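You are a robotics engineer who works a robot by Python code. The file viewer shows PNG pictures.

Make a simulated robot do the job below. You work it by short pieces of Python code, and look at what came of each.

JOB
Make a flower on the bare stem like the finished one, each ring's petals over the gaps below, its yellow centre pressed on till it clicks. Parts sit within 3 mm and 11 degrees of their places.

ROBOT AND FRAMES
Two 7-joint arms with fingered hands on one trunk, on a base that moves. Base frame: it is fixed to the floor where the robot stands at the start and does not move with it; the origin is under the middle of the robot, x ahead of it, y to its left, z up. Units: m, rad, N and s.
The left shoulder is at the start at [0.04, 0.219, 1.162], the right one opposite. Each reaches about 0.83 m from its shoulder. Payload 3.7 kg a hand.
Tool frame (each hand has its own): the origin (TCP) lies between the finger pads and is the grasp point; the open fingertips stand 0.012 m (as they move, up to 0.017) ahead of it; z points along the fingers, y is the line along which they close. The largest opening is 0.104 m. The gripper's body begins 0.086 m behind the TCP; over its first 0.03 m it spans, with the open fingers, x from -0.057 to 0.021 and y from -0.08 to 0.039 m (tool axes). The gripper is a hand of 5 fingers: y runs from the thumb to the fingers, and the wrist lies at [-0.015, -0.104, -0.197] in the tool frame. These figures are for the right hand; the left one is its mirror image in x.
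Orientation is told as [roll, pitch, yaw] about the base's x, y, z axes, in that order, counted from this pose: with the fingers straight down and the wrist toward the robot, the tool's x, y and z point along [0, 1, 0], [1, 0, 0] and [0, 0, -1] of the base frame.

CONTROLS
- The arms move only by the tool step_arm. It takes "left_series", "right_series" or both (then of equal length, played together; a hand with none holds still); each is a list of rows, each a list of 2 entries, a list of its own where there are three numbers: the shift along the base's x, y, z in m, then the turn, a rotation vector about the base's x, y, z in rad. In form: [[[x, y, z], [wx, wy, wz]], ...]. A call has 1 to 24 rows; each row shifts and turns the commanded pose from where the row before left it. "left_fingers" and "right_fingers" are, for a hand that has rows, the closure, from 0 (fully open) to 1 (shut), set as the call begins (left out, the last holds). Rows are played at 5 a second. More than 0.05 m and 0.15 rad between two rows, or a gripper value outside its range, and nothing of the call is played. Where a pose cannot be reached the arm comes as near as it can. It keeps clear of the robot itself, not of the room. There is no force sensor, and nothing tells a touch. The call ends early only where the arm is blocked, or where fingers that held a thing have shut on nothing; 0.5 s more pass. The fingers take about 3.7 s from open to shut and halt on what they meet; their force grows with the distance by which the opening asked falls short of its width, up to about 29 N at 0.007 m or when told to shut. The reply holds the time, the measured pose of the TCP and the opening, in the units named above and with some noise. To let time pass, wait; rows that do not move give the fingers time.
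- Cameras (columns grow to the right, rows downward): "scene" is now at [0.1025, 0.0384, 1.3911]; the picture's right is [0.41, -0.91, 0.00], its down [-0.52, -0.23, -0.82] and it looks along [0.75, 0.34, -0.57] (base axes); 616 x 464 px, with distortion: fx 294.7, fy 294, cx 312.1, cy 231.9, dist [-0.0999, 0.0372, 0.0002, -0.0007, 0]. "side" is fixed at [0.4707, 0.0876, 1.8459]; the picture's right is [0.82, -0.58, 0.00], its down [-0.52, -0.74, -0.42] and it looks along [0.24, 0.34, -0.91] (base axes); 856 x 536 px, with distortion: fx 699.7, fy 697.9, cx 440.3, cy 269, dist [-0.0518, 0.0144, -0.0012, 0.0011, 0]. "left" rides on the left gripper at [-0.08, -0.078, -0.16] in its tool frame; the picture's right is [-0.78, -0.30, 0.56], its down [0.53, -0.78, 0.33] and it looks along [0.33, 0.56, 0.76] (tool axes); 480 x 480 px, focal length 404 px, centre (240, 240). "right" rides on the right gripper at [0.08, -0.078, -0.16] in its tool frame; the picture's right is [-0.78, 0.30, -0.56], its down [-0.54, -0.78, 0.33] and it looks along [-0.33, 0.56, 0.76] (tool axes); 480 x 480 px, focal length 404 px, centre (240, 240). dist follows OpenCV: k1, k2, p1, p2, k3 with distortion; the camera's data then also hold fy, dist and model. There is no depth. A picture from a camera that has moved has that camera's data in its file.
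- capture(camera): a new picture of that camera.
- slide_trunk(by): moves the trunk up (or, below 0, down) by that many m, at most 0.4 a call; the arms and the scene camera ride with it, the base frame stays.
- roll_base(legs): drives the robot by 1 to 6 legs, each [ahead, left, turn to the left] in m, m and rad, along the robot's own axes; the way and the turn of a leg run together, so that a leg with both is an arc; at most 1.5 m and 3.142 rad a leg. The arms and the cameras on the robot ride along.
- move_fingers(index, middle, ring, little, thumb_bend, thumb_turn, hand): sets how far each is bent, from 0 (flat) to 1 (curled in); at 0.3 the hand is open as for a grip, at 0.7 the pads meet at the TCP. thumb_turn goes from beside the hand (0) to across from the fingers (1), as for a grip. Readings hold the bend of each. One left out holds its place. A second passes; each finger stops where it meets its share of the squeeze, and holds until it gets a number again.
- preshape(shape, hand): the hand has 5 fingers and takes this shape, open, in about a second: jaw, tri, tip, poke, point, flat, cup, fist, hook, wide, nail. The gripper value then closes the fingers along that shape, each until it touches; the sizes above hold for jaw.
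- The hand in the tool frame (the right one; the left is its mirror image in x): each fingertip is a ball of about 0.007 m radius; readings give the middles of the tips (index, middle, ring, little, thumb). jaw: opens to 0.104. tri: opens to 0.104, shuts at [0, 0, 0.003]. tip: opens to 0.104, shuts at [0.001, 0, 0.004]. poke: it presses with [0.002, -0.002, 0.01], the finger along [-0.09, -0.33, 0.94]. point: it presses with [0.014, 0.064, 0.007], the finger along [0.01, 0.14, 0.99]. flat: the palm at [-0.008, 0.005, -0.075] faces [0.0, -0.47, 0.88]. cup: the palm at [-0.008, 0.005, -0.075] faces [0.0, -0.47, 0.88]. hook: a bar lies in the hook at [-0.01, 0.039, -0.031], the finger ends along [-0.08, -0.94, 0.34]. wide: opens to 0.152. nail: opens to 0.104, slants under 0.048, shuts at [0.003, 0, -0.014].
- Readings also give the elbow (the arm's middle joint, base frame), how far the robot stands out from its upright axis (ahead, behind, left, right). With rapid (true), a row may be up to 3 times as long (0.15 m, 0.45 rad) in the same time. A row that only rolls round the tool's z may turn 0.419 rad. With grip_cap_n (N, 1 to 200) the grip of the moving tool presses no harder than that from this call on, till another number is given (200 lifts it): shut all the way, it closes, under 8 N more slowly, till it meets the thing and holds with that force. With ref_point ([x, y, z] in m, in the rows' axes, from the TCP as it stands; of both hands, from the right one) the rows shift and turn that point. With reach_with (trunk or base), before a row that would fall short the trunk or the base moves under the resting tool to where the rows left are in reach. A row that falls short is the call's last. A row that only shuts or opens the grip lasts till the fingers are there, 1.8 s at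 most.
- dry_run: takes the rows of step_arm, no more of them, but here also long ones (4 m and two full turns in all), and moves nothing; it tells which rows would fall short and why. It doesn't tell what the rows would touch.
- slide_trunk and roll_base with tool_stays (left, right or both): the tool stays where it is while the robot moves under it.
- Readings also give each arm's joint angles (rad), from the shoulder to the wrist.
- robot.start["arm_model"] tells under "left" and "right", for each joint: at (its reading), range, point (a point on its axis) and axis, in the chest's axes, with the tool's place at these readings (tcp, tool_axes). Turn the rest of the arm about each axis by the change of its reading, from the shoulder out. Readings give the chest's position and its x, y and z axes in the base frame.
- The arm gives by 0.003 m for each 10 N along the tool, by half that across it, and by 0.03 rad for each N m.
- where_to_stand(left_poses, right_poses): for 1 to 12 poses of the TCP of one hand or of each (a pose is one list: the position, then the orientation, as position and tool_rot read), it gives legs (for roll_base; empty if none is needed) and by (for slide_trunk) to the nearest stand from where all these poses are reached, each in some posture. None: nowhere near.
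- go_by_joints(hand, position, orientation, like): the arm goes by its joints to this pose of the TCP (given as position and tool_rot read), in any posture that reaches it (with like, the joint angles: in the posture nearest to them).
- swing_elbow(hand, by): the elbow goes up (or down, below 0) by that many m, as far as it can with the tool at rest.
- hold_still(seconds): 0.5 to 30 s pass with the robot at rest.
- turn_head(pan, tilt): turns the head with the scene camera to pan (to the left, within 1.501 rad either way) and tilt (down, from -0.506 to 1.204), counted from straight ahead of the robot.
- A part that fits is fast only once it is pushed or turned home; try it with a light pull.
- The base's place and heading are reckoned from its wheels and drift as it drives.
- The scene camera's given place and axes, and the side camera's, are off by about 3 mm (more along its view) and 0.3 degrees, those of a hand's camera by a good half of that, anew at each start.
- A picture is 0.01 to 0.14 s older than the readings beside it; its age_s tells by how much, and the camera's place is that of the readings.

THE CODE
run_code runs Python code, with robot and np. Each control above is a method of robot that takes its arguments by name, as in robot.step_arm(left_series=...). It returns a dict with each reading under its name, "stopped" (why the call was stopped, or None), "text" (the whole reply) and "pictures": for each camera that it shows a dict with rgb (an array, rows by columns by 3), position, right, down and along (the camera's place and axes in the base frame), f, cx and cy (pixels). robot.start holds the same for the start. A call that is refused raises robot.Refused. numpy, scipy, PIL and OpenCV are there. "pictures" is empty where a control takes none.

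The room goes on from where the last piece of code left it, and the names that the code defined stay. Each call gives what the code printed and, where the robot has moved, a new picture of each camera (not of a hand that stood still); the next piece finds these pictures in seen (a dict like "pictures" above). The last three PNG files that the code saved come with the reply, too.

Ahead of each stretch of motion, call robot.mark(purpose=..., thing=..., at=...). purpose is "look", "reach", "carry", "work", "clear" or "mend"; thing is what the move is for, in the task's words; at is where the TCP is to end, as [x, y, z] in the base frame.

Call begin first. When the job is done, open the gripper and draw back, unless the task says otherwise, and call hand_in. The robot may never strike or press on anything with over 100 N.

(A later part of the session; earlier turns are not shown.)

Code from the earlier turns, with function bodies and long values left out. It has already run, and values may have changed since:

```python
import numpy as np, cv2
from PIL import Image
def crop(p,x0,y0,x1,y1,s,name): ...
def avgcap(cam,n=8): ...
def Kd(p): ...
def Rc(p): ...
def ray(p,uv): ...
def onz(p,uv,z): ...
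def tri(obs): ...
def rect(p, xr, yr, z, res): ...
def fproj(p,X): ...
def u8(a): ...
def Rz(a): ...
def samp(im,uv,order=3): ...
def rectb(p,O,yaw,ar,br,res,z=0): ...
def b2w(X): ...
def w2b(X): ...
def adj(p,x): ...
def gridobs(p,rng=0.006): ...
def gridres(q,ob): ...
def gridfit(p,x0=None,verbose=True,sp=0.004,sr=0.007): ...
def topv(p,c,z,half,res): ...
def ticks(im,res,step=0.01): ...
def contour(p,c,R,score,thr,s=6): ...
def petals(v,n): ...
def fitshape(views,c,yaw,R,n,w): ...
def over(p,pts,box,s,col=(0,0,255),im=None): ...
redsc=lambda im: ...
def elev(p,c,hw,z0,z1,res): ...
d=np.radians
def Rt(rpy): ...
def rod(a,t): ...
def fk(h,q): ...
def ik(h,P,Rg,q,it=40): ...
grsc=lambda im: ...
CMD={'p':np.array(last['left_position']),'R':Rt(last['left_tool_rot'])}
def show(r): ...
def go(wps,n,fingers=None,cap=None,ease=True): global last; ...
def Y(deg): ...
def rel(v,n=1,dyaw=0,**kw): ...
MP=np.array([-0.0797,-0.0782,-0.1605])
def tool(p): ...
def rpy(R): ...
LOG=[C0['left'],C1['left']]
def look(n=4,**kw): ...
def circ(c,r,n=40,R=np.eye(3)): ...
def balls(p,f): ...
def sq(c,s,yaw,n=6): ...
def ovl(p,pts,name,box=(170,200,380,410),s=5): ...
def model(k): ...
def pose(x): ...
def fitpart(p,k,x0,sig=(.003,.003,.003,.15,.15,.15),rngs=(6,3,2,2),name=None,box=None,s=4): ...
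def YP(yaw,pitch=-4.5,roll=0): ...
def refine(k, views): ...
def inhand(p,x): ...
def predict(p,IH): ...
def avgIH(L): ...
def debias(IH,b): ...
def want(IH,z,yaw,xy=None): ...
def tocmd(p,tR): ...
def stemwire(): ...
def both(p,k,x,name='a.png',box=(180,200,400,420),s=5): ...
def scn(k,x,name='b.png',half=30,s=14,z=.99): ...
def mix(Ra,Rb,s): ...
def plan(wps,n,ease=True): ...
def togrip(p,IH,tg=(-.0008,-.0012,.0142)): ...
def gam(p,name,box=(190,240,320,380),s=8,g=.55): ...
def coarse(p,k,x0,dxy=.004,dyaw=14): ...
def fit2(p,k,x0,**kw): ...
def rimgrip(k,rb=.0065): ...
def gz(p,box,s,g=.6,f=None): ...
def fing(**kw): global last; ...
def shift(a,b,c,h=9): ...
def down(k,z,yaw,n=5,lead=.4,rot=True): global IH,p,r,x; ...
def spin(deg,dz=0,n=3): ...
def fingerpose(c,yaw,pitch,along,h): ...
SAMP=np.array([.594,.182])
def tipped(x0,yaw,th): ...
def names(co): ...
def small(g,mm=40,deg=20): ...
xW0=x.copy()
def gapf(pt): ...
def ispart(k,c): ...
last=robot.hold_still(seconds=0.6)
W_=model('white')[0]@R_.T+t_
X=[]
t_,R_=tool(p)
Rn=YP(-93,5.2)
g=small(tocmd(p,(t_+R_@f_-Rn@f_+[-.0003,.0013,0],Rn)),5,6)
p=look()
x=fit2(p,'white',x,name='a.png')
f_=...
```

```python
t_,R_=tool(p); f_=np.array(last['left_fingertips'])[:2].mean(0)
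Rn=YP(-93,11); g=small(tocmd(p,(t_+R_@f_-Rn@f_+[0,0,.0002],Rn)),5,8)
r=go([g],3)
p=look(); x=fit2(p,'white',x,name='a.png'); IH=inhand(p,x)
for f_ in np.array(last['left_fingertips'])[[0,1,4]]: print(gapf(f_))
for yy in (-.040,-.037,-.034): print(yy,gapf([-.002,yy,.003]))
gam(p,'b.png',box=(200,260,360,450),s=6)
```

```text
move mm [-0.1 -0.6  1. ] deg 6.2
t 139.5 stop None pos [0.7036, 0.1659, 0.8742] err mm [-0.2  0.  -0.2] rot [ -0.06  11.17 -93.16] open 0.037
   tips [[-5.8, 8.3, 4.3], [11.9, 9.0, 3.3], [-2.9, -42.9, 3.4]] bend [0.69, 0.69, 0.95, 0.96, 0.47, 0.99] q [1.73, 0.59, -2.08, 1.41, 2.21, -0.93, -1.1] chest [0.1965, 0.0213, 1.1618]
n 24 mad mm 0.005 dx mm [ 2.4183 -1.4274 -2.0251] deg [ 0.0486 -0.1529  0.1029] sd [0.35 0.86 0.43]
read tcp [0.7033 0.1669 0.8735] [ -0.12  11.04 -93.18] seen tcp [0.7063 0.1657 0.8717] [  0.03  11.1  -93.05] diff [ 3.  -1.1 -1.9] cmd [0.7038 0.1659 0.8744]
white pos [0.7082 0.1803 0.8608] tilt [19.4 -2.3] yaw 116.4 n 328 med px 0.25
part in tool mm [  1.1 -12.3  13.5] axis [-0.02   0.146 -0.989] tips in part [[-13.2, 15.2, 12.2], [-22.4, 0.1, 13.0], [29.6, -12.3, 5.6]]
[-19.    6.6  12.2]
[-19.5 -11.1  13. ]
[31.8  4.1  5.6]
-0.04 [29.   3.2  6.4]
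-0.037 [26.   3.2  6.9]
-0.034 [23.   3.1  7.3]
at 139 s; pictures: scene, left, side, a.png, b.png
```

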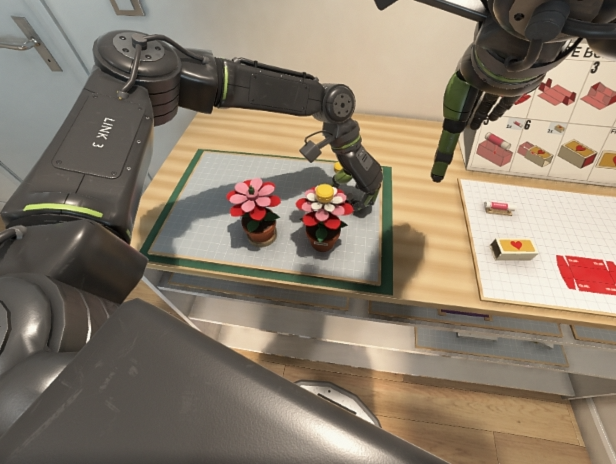

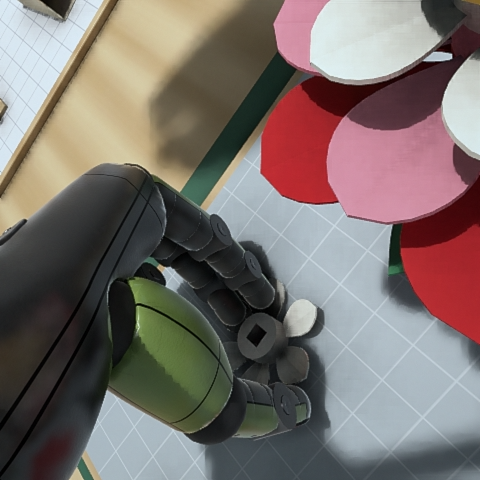

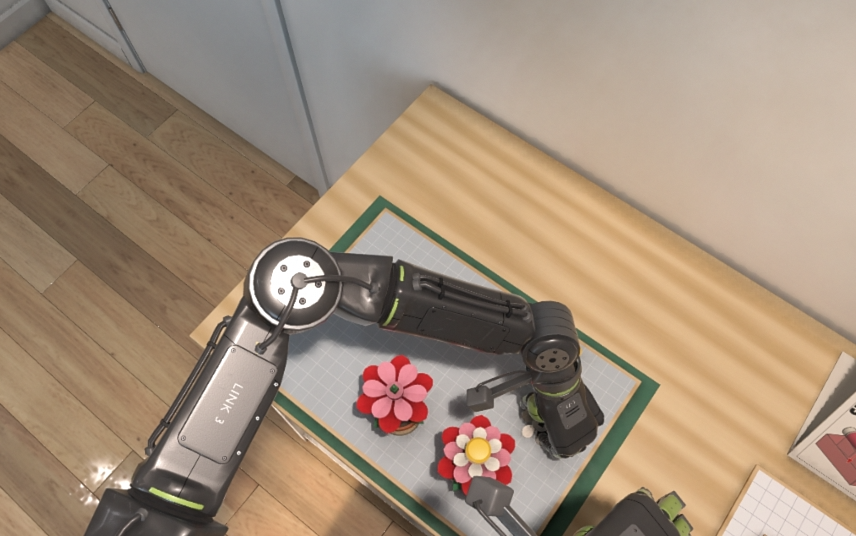

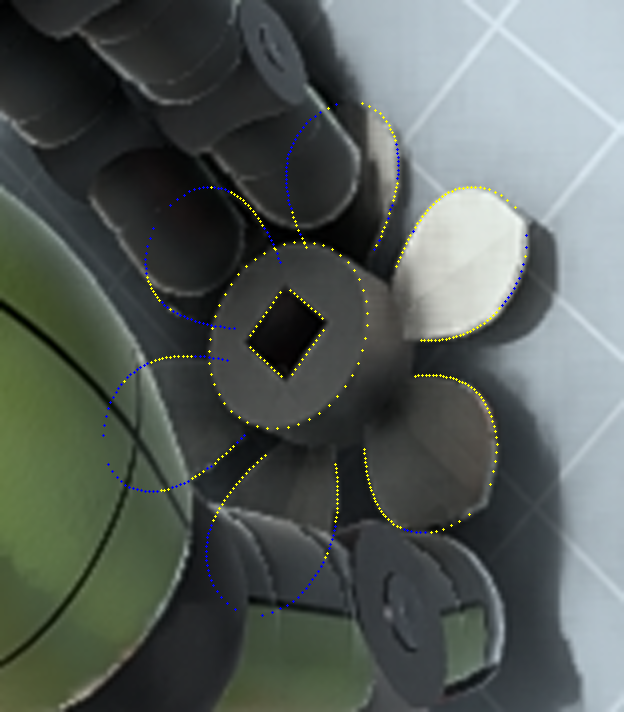

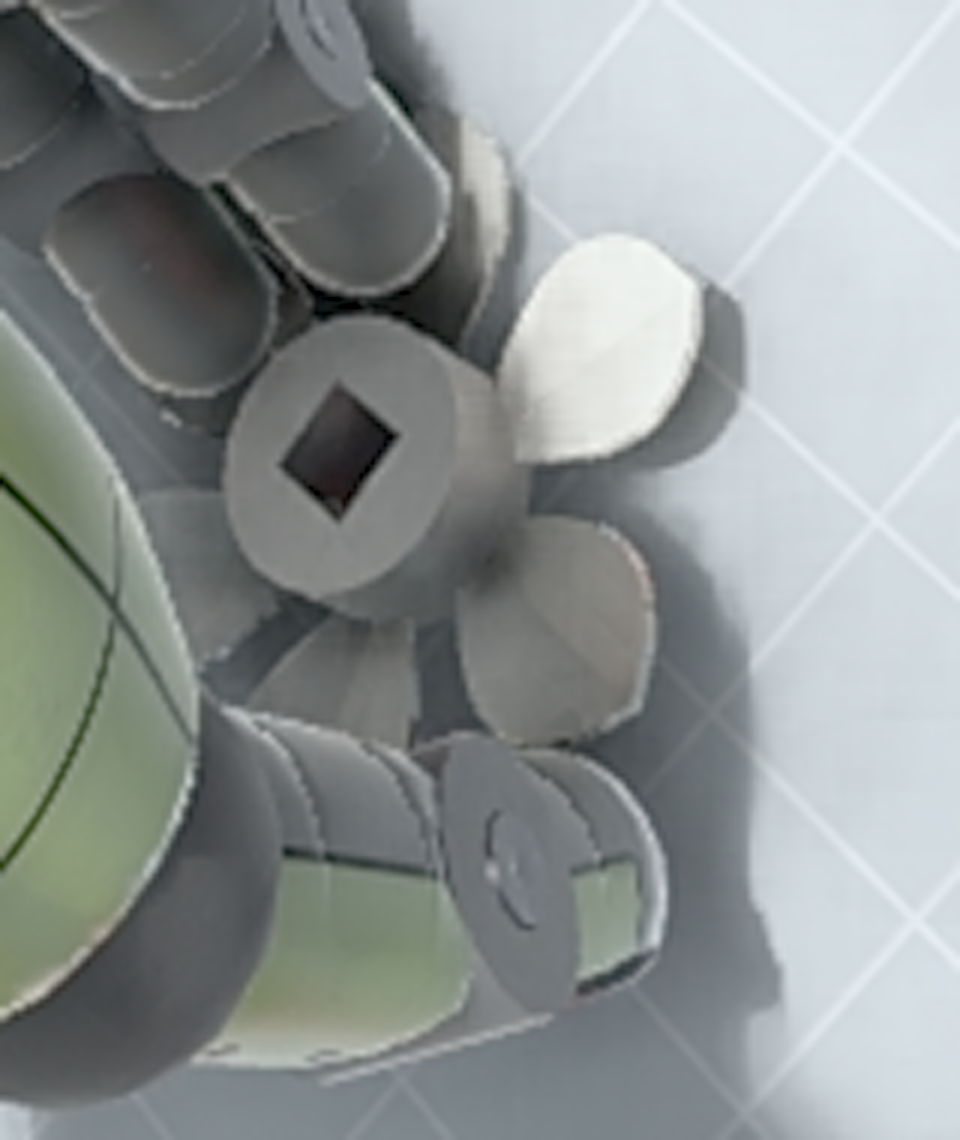

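```python
robot.mark(purpose="reach",thing="white petal ring",at=CMD['p'].tolist())
fing(thumb_bend=0.515)
last=robot.hold_still(seconds=0.5); show(last)
p=look(); x=fit2(p,'white',x+[0,-.002,0,0,0,d(4)],name='a.png'); IH=inhand(p,x)
for f_ in np.array(last['left_fingertips'])[[0,1,4]]: print(gapf(f_))
gam(p,'b.png',box=(200,260,360,450),s=6)
```

```text
t 140.5 stop None pos [0.7037, 0.1663, 0.8747] err mm [-0.1  0.4  0.3] rot [ -0.06  11.17 -93.16] open 0.029
   tips [[-5.9, 8.4, 4.0], [11.9, 9.0, 3.3], [-0.4, -34.7, 4.3]] bend [0.68, 0.69, 0.95, 0.96, 0.51, 1.0] q [1.73, 0.59, -2.08, 1.4, 2.22, -0.94, -1.1] chest [0.1962, 0.0215, 1.1618]
t 141.0 stop None pos [0.7038, 0.1661, 0.8746] err mm [-0.   0.2  0.2] rot [ -0.06  11.17 -93.16] open 0.0291
   tips [[-5.9, 8.4, 4.0], [11.9, 9.0, 3.3], [-0.4, -34.7, 4.3]] bend [0.68, 0.69, 0.95, 0.96, 0.51, 1.0] q [1.73, 0.59, -2.08, 1.4, 2.22, -0.93, -1.1] chest [0.1962, 0.0215, 1.1618]
n 30 mad mm 0.004 dx mm [ 2.3617 -1.4861 -1.9952] deg [ 0.0869 -0.1606  0.0984] sd [0.33 0.77 0.37]
read tcp [0.7035 0.167  0.8739] [ -0.12  11.02 -93.16] seen tcp [0.7064 0.1659 0.8721] [  0.03  11.11 -93.03] diff [ 2.9 -1.1 -1.9] cmd [0.7038 0.1659 0.8744]
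white pos [0.7075 0.1778 0.8603] tilt [20.5 -1.7] yaw 120.3 n 285 med px 0.34
part in tool mm [ 0.4 -9.4 13.9] axis [-0.01   0.163 -0.987] tips in part [[-9.9, 14.0, 12.7], [-20.1, -0.6, 13.3], [22.5, -14.0, 5.3]]
[-15.6   7.1  12.7]
[-17.1 -10.6  13.3]
[26.5 -0.8  5.3]
at 141 s; pictures: scene, left, side, a.png, b.png
```

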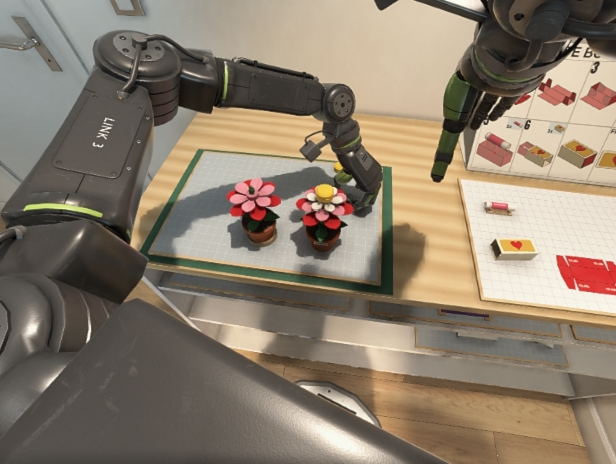

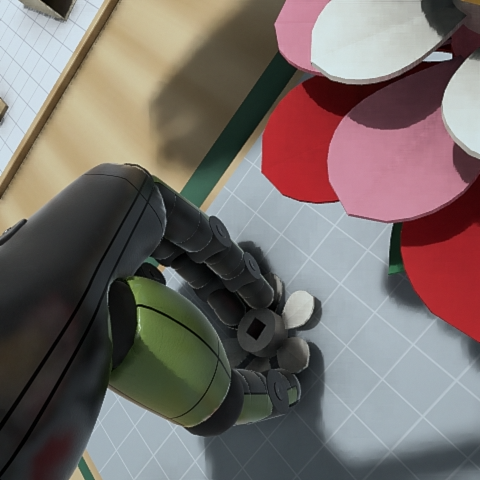

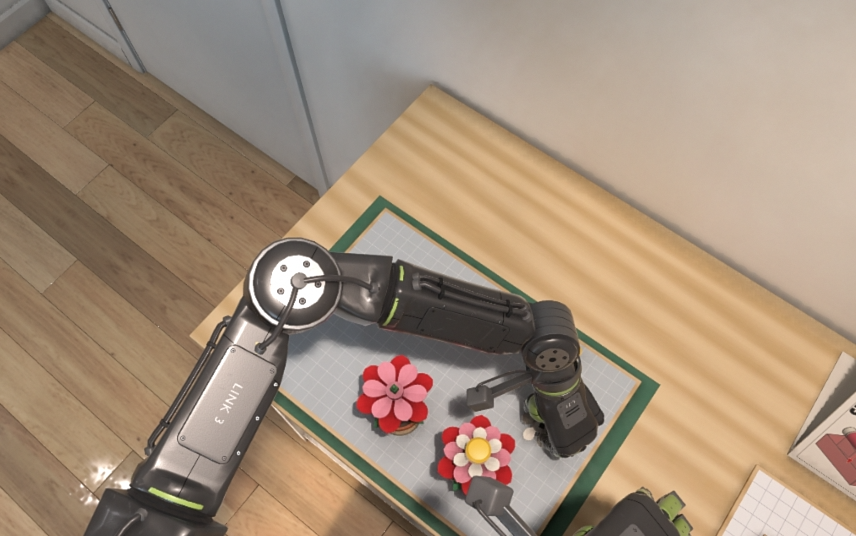

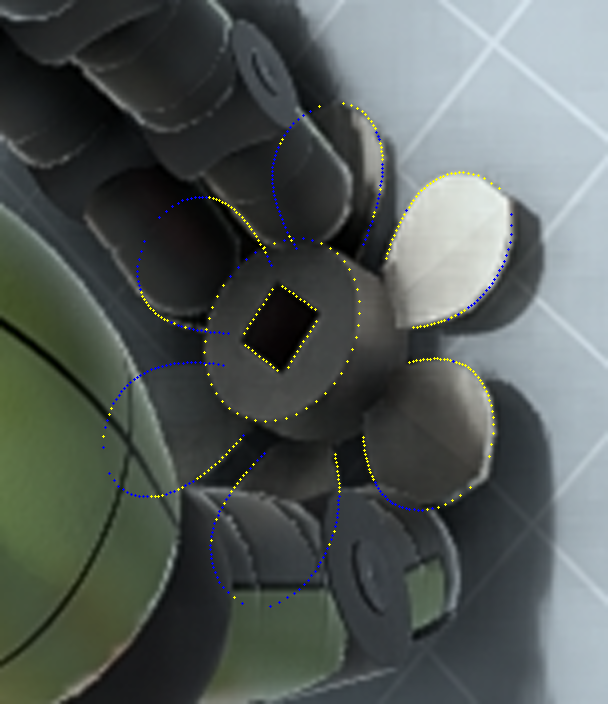

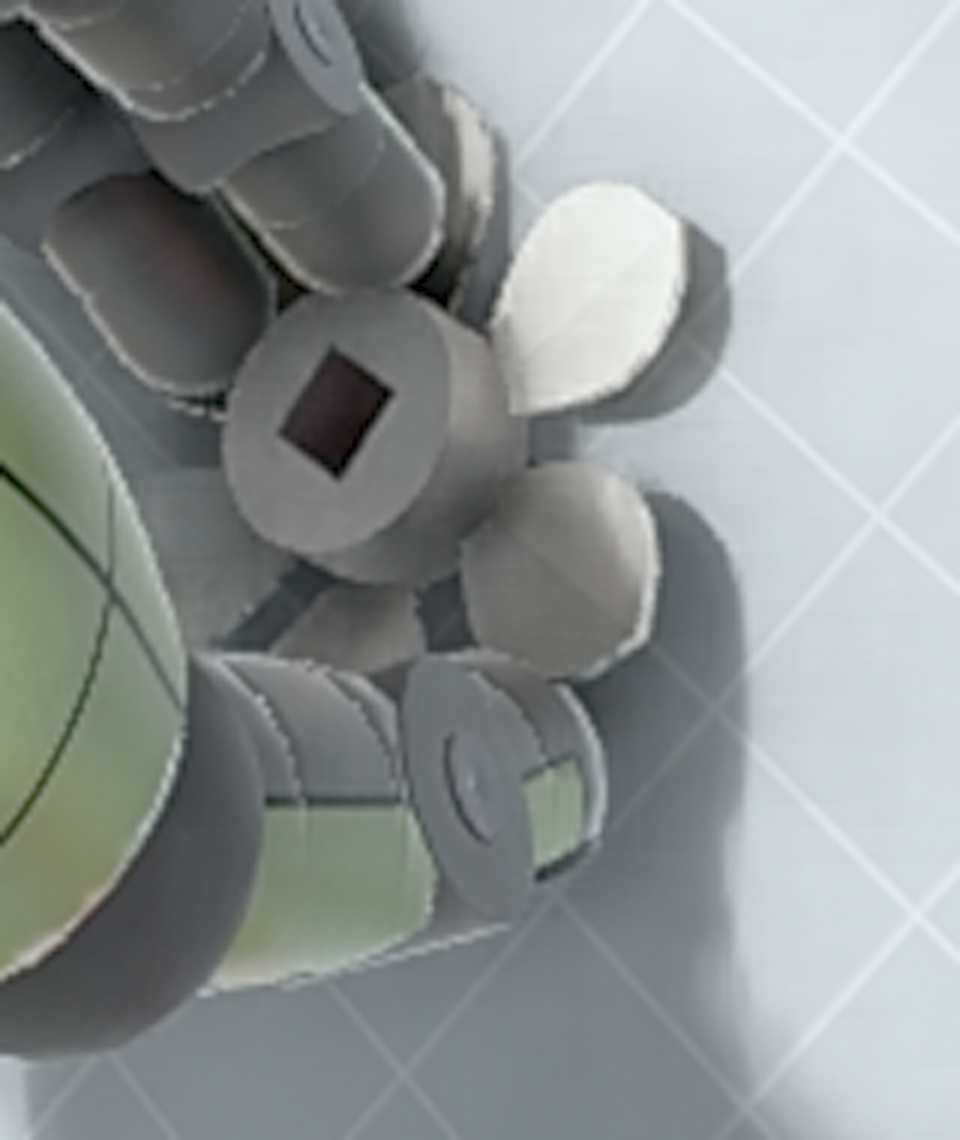

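```python
pprev=p
fing(thumb_bend=0.533)
p=look(); x=fit2(p,'white',x+[0,-.001,0,0,0,0],name='a.png'); IH=inhand(p,x)
for f_ in np.array(last['left_fingertips'])[[0,1,4]]: print(gapf(f_))
gam(p,'b.png',box=(200,260,360,450),s=6)
```

```text
t 141.9 stop None pos [0.7045, 0.1658, 0.8752] err mm [ 0.7 -0.1  0.8] rot [ -0.06  11.17 -93.16] open 0.028
   tips [[-5.8, 10.7, 4.2], [10.6, 9.1, 3.9], [-1.8, -32.9, 2.0]] bend [0.68, 0.69, 0.95, 0.96, 0.55, 0.99] q [1.73, 0.59, -2.08, 1.4, 2.22, -0.94, -1.1] chest [0.1962, 0.0215, 1.1618]
n 31 mad mm 0.009 dx mm [ 2.6764 -1.2141 -1.8871] deg [ 0.0628 -0.04    0.1059] sd [0.29 0.65 0.36]
read tcp [0.7038 0.1672 0.8742] [  0.06  11.1  -93.15] seen tcp [0.7067 0.1664 0.8723] [  0.1   11.17 -93.04] diff [ 2.9 -0.9 -1.9] cmd [0.7038 0.1659 0.8744]
white pos [0.7065 0.1767 0.8596] tilt [20.7  0.1] yaw 123.0 n 306 med px 0.33
part in tool mm [-0.7 -7.7 14.5] axis [ 0.022  0.165 -0.986] tips in part [[-10.2, 13.9, 13.1], [-18.5, -0.3, 13.4], [22.6, -14.7, 8.1]]
[-15.8   7.   13.1]
[-15.9  -9.5  13.4]
[26.9 -1.5  8.1]
at 142 s; pictures: scene, side, a.png, b.png
```

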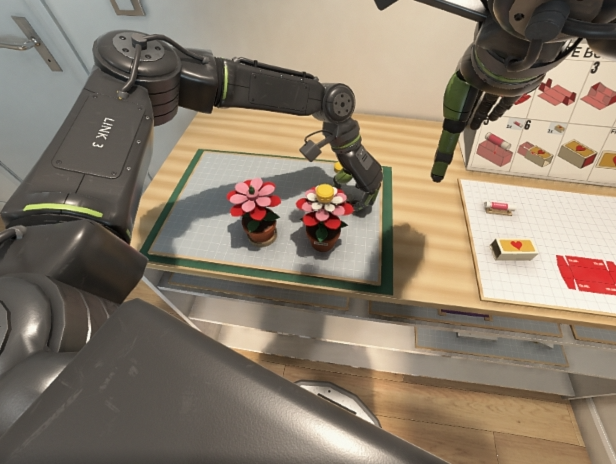

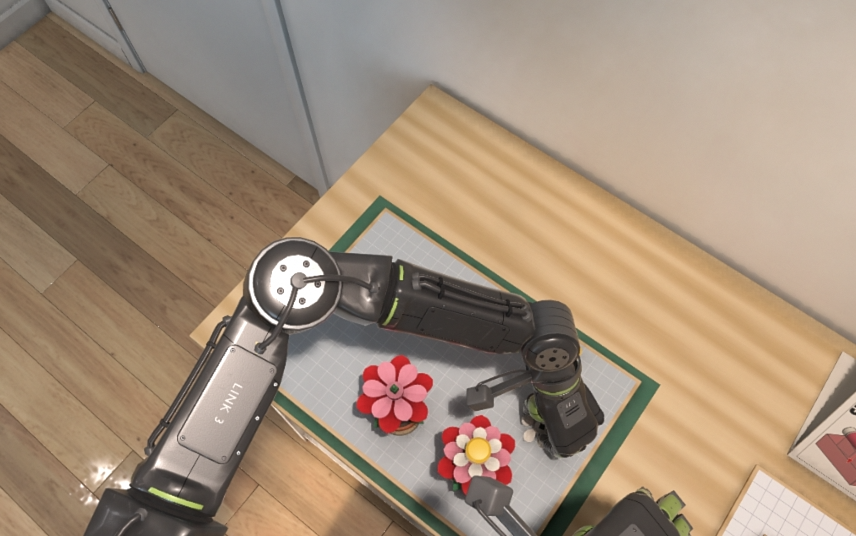

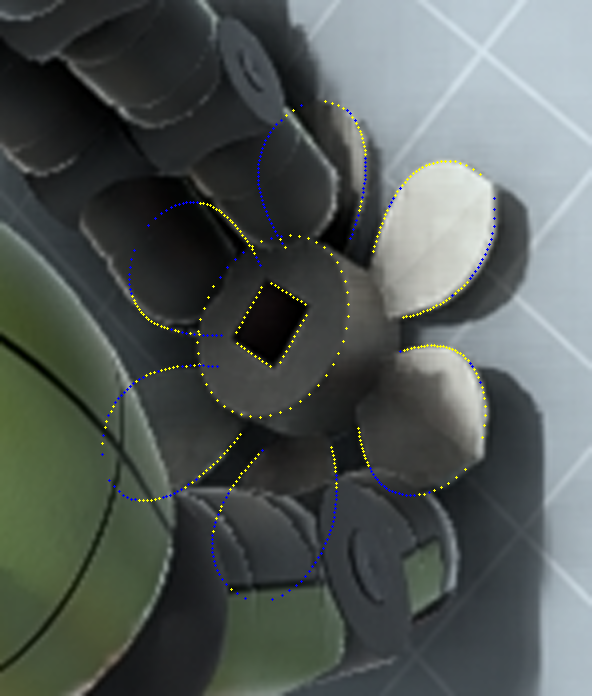

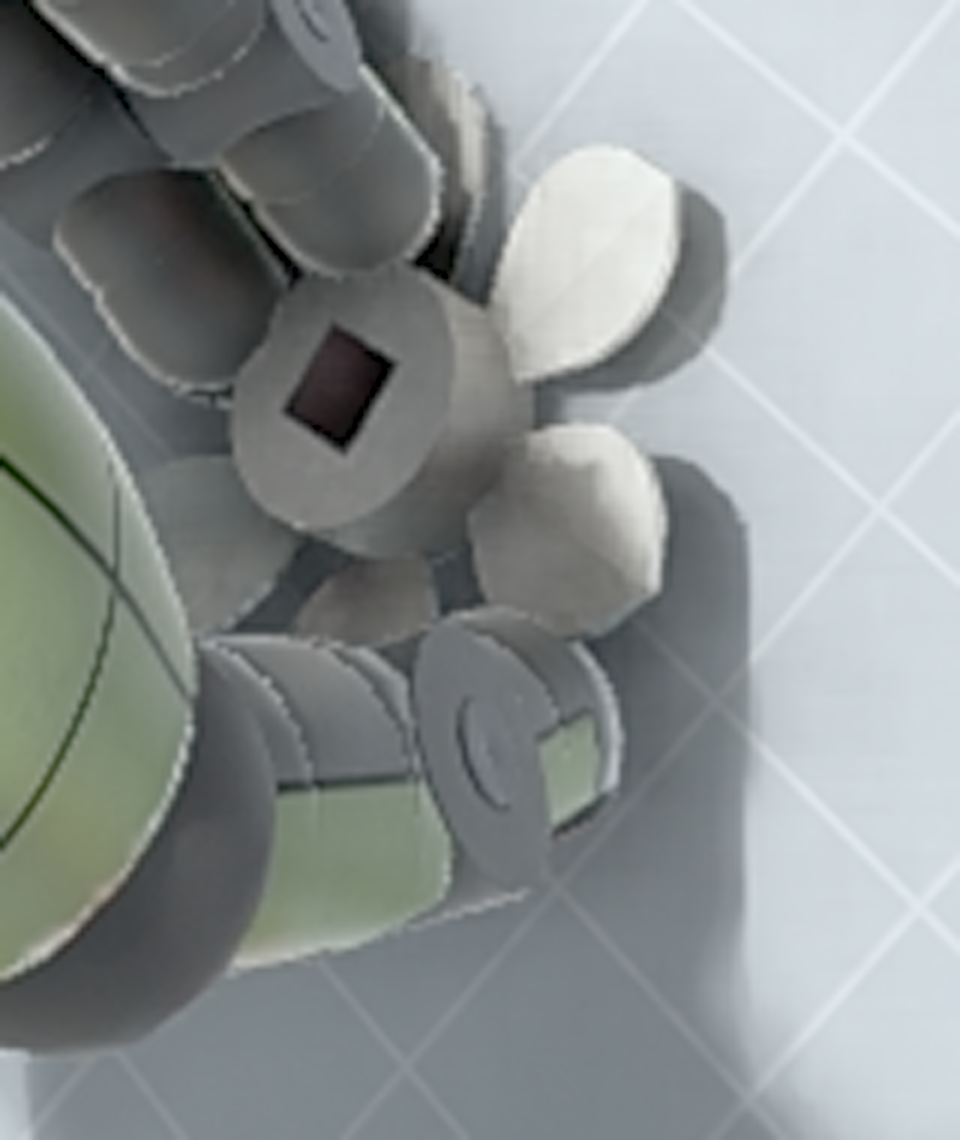

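```python
robot.mark(purpose="carry",thing="white petal ring",at=[.552,.299,1.003])
gl=tocmd(p,want(IH,.885,120,xy=x[:2]+[0,.003])); gl=small((gl[0],mix(CMD['R'],gl[1],.5)),35,14)
r=go([(CMD['p']+[0,0,.008],CMD['R']),gl],5)
p=look(); x=fit2(p,'white',predict(p,IH),name='a.png'); IH=inhand(p,x)
for f_ in np.array(last['left_fingertips'])[[0,1,4]]: print(gapf(f_))
```

```text
move mm [-0.3  8.2 28.2] deg 10.5
t 143.4 stop None pos [0.704, 0.1753, 0.9021] err mm [ 0.5  1.3 -0.5] rot [  0.29   0.8  -94.42] open 0.0236
   tips [[-6.0, 8.0, 4.0], [11.5, 8.2, 3.7], [-1.8, -30.1, 2.6]] bend [0.69, 0.69, 0.95, 0.96, 0.55, 0.99] q [1.7, 0.7, -1.97, 1.4, 2.36, -0.99, -1.27] chest [0.1962, 0.0207, 1.1604]
n 47 mad mm 0.027 dx mm [ 2.6513 -0.1869 -1.694 ] deg [-0.0587 -0.2312  0.1273] sd [0.28 0.51 0.37]
read tcp [0.7027 0.175  0.9013] [  0.12   0.89 -94.4 ] seen tcp [0.7062 0.1748 0.9   ] [  0.36   0.85 -94.27] diff [ 3.5 -0.2 -1.3] cmd [0.7035 0.174  0.9026]
white pos [0.7066 0.1794 0.8855] tilt [14.5  1.8] yaw 125.2 n 182 med px 0.75
part in tool mm [-0.1 -4.4 14.5] axis [ 0.055  0.233 -0.971] tips in part [[-3.3, 11.2, 12.8], [-14.4, -2.2, 14.1], [22.8, -15.9, 5.5]]
[-8.5  8.1 12.8]
[-11.3  -9.1  14.1]
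[27.7 -2.3  5.5]
at 143 s; pictures: scene, left, side, a.png
```

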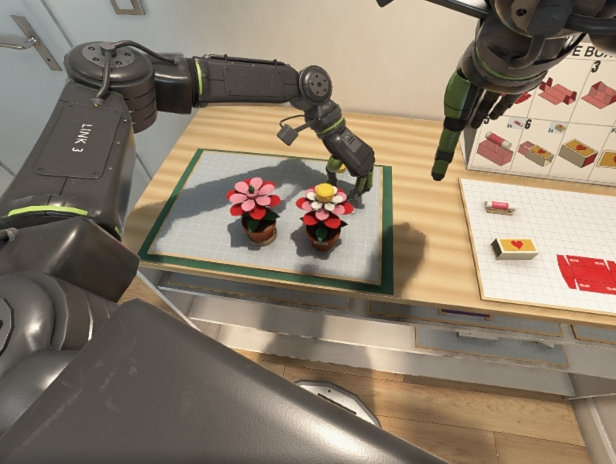

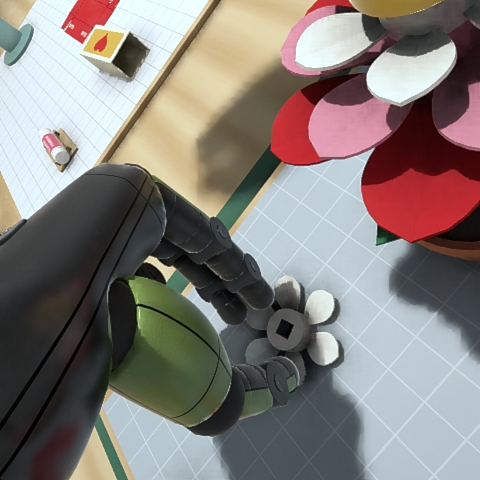

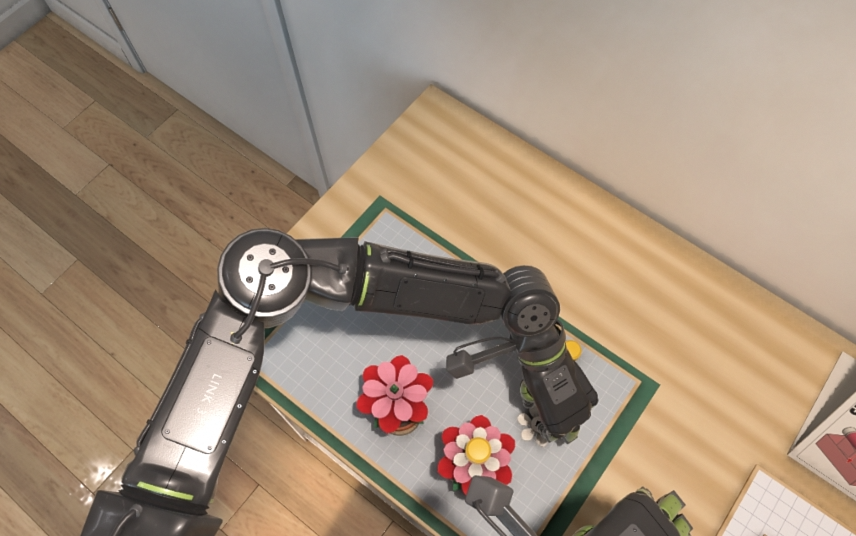

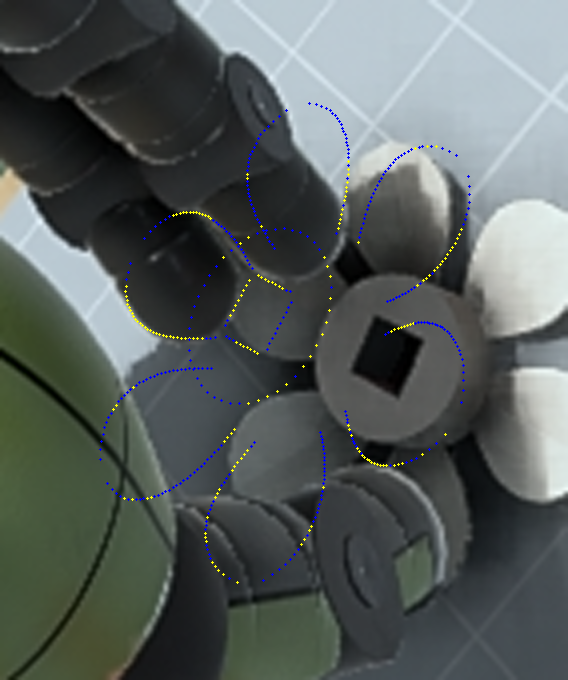

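```python
x=fit2(p,'white',xW0,name='a.png',sig=(.003,.003,.0005,.01,.01,.15)); IH=inhand(p,x)
print(len(LOG), rpy(tool(p)[1]))
def ballov(q,C,rad,box,s,o=None,col=(255,255,0)):
    t_,R_=tool(q); c=t_+R_@np.array(C); v=c-q['position']; v/=np.linalg.norm(v); a=np.cross(v,[0,0,1]); a/=np.linalg.norm(a); b=np.cross(v,a)
    th=np.linspace(0,2*np.pi,60); return over(q,c+rad*(np.cos(th)[:,None]*a+np.sin(th)[:,None]*b),box,s,col,o)
def gimg(q,box,s,g=.5):
    x0,y0,x1,y1=box; return np.ascontiguousarray(u8(255*np.clip(cv2.resize(q['rgbf'][y0:y1,x0:x1],None,fx=s,fy=s,interpolation=cv2.INTER_CUBIC)/255,0,1)**g))
bx=(200,265,320,420); ims=[]
for q,tp in [(LOG[-1],[[-6,8,4],[11.2,8.3,3.9],[-1.8,-30.6,3]]),(LOG[-2],[[-6.2,10,4.2],[10.8,9,3.9],[-1.8,-33,3]]),(LOG[53],[[-5.8,9.7,4.6],[10.8,9.4,4.6],[-2,-41,2.8]])]:
    o=gimg(q,bx,5)
    for C,rad in zip(np.array(tp)/1000,(.007,.007,.0078)): o=ballov(q,C+[-.0013,0,0],rad,bx,5,o)
    ims.append(o)
Image.fromarray(np.hstack(ims)).save('b.png')
```

```text
white pos [0.7057 0.178  0.8556] tilt [0.2 0.1] yaw 124.3 n 388 med px 0.18
part in tool mm [-1.  -2.5 44.4] axis [ 0.008 -0.012 -1.   ] tips in part [[-5.2, 11.0, 40.2], [-16.3, -2.5, 40.6], [21.9, -16.0, 42.1]]
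68 [  0.36   0.85 -94.27]
at 143 s; pictures: a.png, b.png
```

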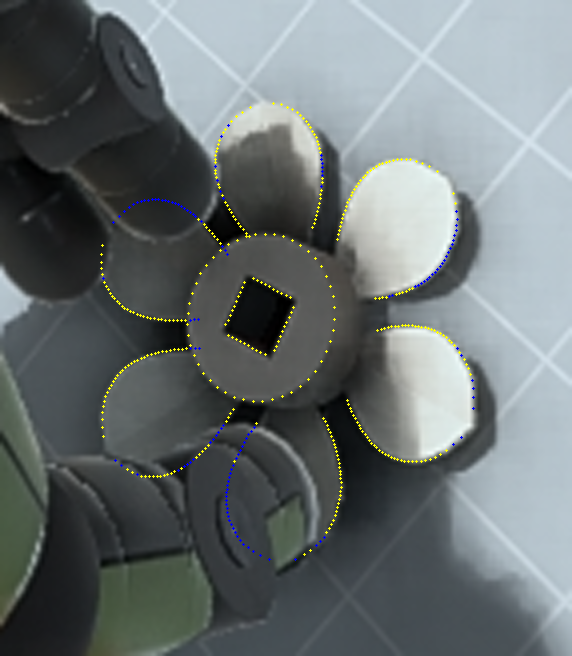

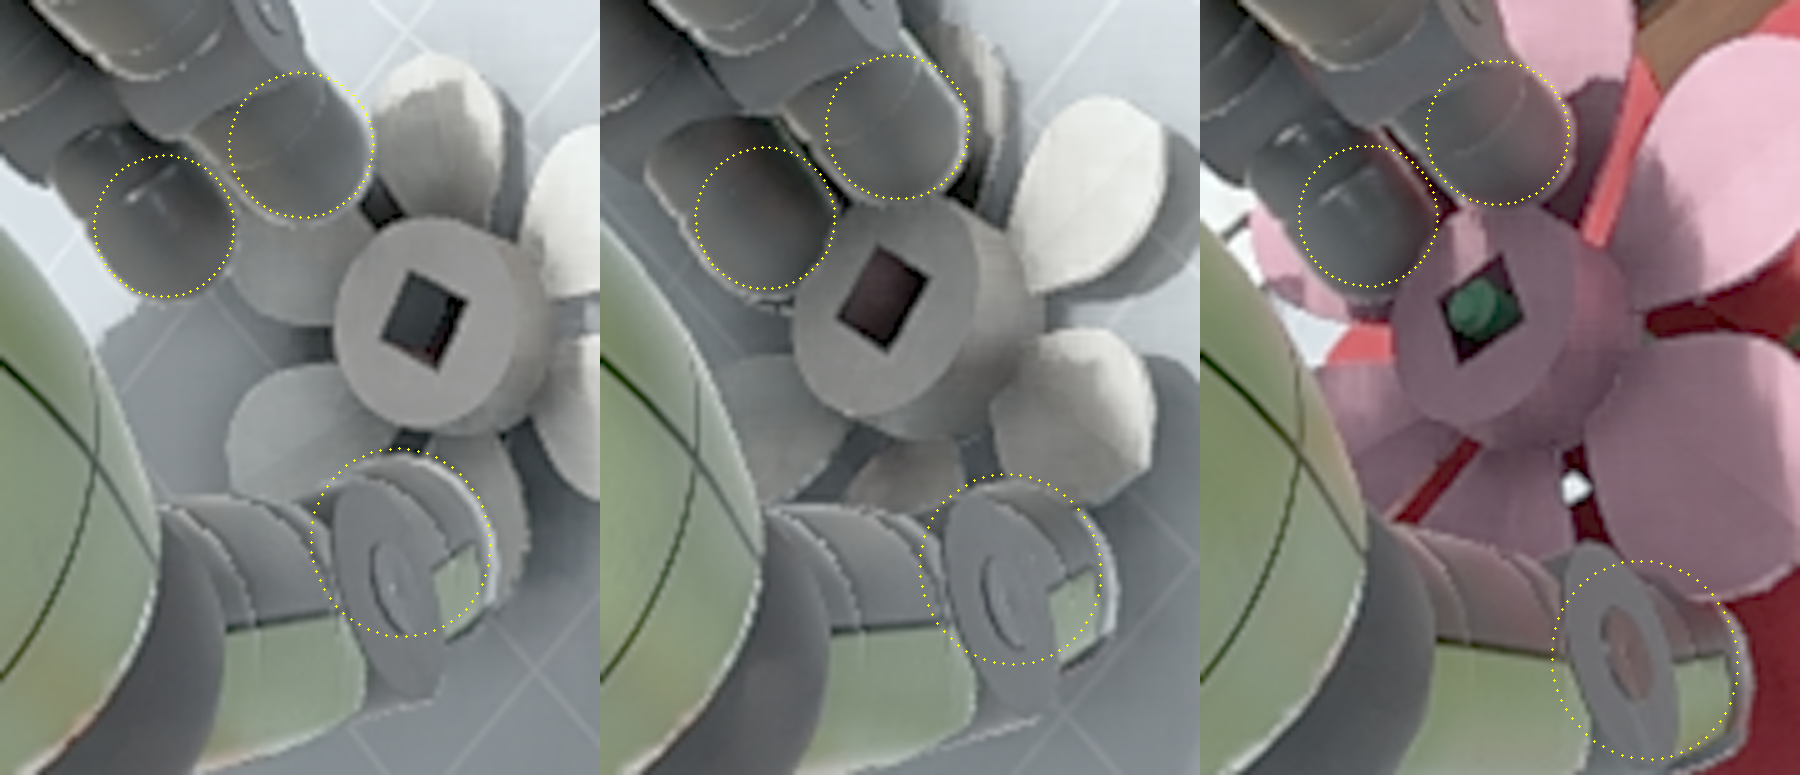

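```python
robot.mark(purpose="mend",thing="white petal ring",at=[.711,.167,.873])
xW0=x.copy()
fing(middle=0.9,thumb_bend=0.435)
p=look(); x=fit2(p,'white',xW0,name='a.png',sig=(.003,.003,.0005,.01,.01,.15)); IH=inhand(p,x)
o=gimg(p,(190,255,330,450),5)
for C,rad in zip(np.array(last['left_fingertips'])[[0,1,4]],(.007,.007,.0078)): o=ballov(p,C+[-.0013,0,0],rad,(190,255,330,450),5,o)
Image.fromarray(o).save('b.png')
```

```text
t 144.6 stop None pos [0.7039, 0.1753, 0.9021] err mm [ 0.4  1.3 -0.5] rot [  0.23   0.8  -94.42] open 0.0328
   tips [[-6.0, 7.1, 4.5], [10.5, -7.4, -6.7], [-1.1, -41.6, 3.8]] bend [0.7, 0.76, 0.95, 0.96, 0.55, 0.99] q [1.7, 0.7, -1.97, 1.4, 2.36, -0.99, -1.27] chest [0.1962, 0.0207, 1.1604]
n 43 mad mm 0.004 dx mm [ 2.5852 -0.1444 -1.943 ] deg [-0.0745 -0.2441  0.158 ] sd [0.27 0.52 0.4 ]
read tcp [0.7025 0.175  0.9013] [  0.1    0.89 -94.41] seen tcp [0.706  0.1748 0.8998] [  0.35   0.83 -94.25] diff [ 3.5 -0.1 -1.5] cmd [0.7035 0.174  0.9026]
white pos [0.7057 0.178  0.8556] tilt [0.2 0.2] yaw 124.4 n 407 med px 0.19
part in tool mm [-0.8 -2.5 44.2] axis [ 0.009 -0.011 -1.   ] tips in part [[-4.4, 10.6, 39.6], [-3.4, -11.2, 51.1], [30.6, -23.6, 40.9]]
at 145 s; pictures: scene, left, side, a.png, b.png
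```

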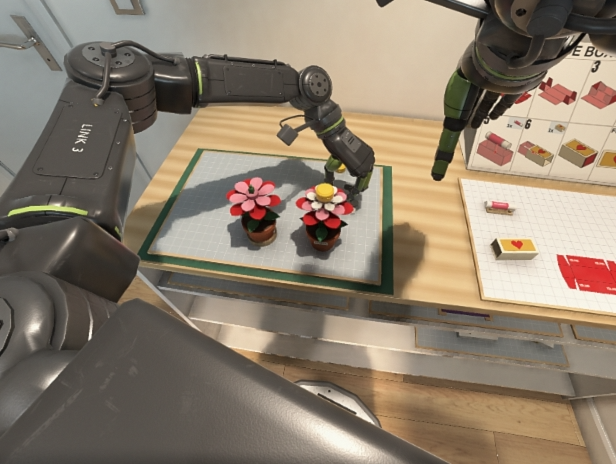

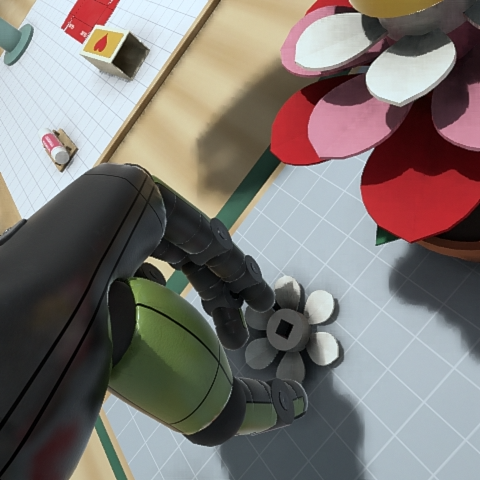

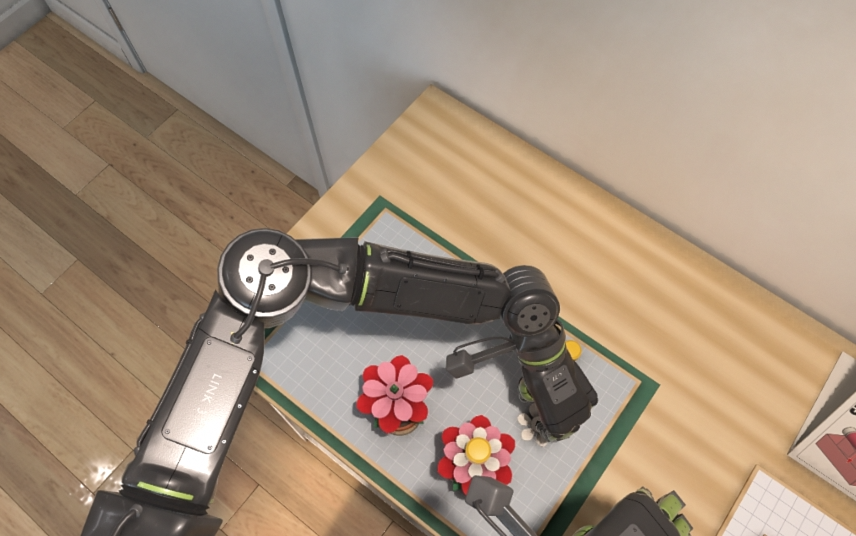

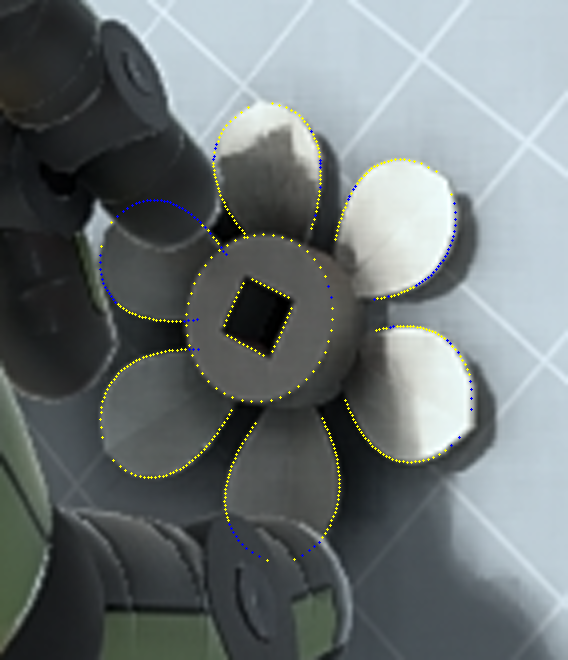

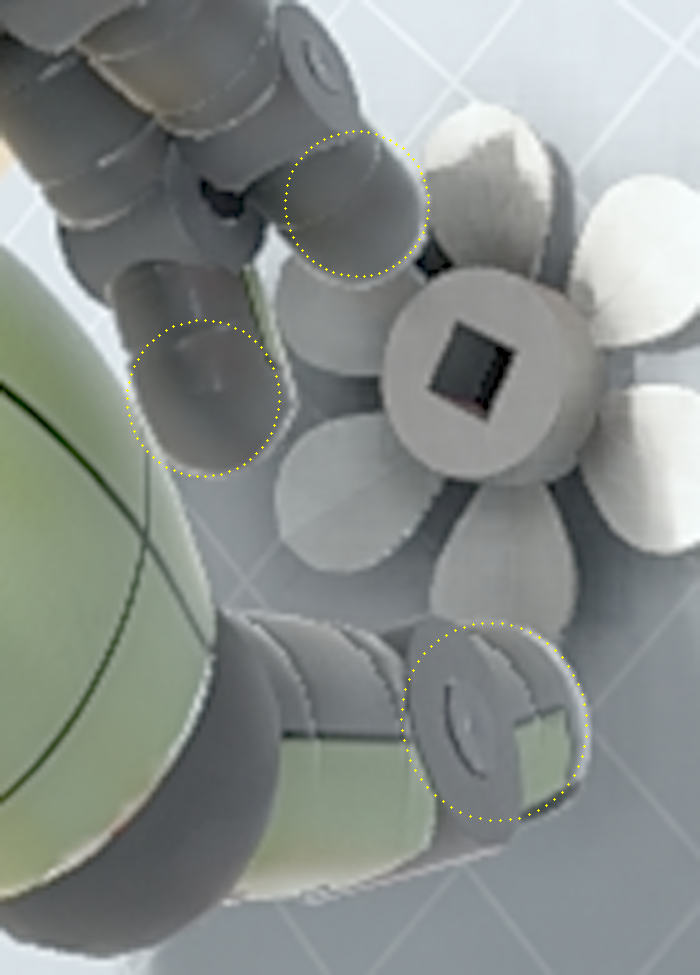

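```python
FI=np.array([-.0071,.0072,.0044])
def idxpose(c,gap,yaw,pitch,along,h):
    Rh=YP(yaw,pitch); e=np.array([np.cos(d(gap)),np.sin(d(gap)),0]); return np.r_[c[:2],.856+h]+e*along-Rh@FI,Rh
gp=np.degrees(xW0[5])-210
tg=idxpose(xW0,gp,gp+5.5,8,.0215,.0092); cam=tg[0]+tg[1]@MP; print('cam at grip',cam,np.linalg.norm(cam[:2]-SAMP))
g=small(tocmd(p,idxpose(xW0,gp,gp+5.5,8,.0215,.019)),35,18)
robot.mark(purpose="reach",thing="white petal ring",at=(g[0]-[0,0,.01]).tolist())
r=go([(g[0]+[0,0,.008],g[1]),g],6)
p=look(); x=fit2(p,'white',xW0,name='a.png',sig=(.003,.003,.0005,.01,.01,.15)); IH=inhand(p,x)
print(gapf(FI),gapf([-.0023,-.043,.0034]))
qc=avgcap('scene',4); Image.fromarray(cv2.resize(qc['rgb'][110:230,270:400],None,fx=7,fy=7,interpolation=cv2.INTER_CUBIC)).save('b.png')
```

```text
cam at grip [0.6253 0.2049 1.0404] 0.038757556900566925
move mm [  7.2 -10.7 -19.5] deg 15.8
t 146.3 stop None pos [0.7121, 0.1634, 0.8829] err mm [ 1.4  0.  -0.2] rot [  0.06   8.19 -80.39] open 0.0361
   tips [[-5.3, 8.8, 4.0], [8.4, -16.0, -19.2], [-0.7, -43.0, 2.8]] bend [0.69, 0.82, 0.95, 0.96, 0.47, 0.99] q [1.78, 0.62, -2.13, 1.46, 2.23, -0.8, -0.9] chest [0.1965, 0.021, 1.1601]
n 23 mad mm 0.007 dx mm [ 2.4379 -1.6404 -2.9111] deg [ 0.0303 -0.2209  0.0179] sd [0.45 0.9  0.56]
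read tcp [0.7108 0.1652 0.883 ] [ -0.09   8.21 -80.31] seen tcp [0.7139 0.1637 0.8804] [  0.14   8.2  -80.26] diff [ 3.1 -1.5 -2.6] cmd [0.7107 0.1634 0.8831]
white pos [0.7056 0.1778 0.8555] tilt [-0.1  0.4] yaw 124.3 n 375 med px 0.19
part in tool mm [ -5.8 -11.6  26.8] axis [ 0.009 -0.143 -0.99 ] tips in part [[-21.5, 9.5, 19.6], [-7.8, -11.6, 46.2], [23.1, -16.0, 28.2]]
[-21.8  -0.6  19.4] [27.9 -0.7 27.6]
at 146 s; pictures: scene, left, side, a.png, b.png
```

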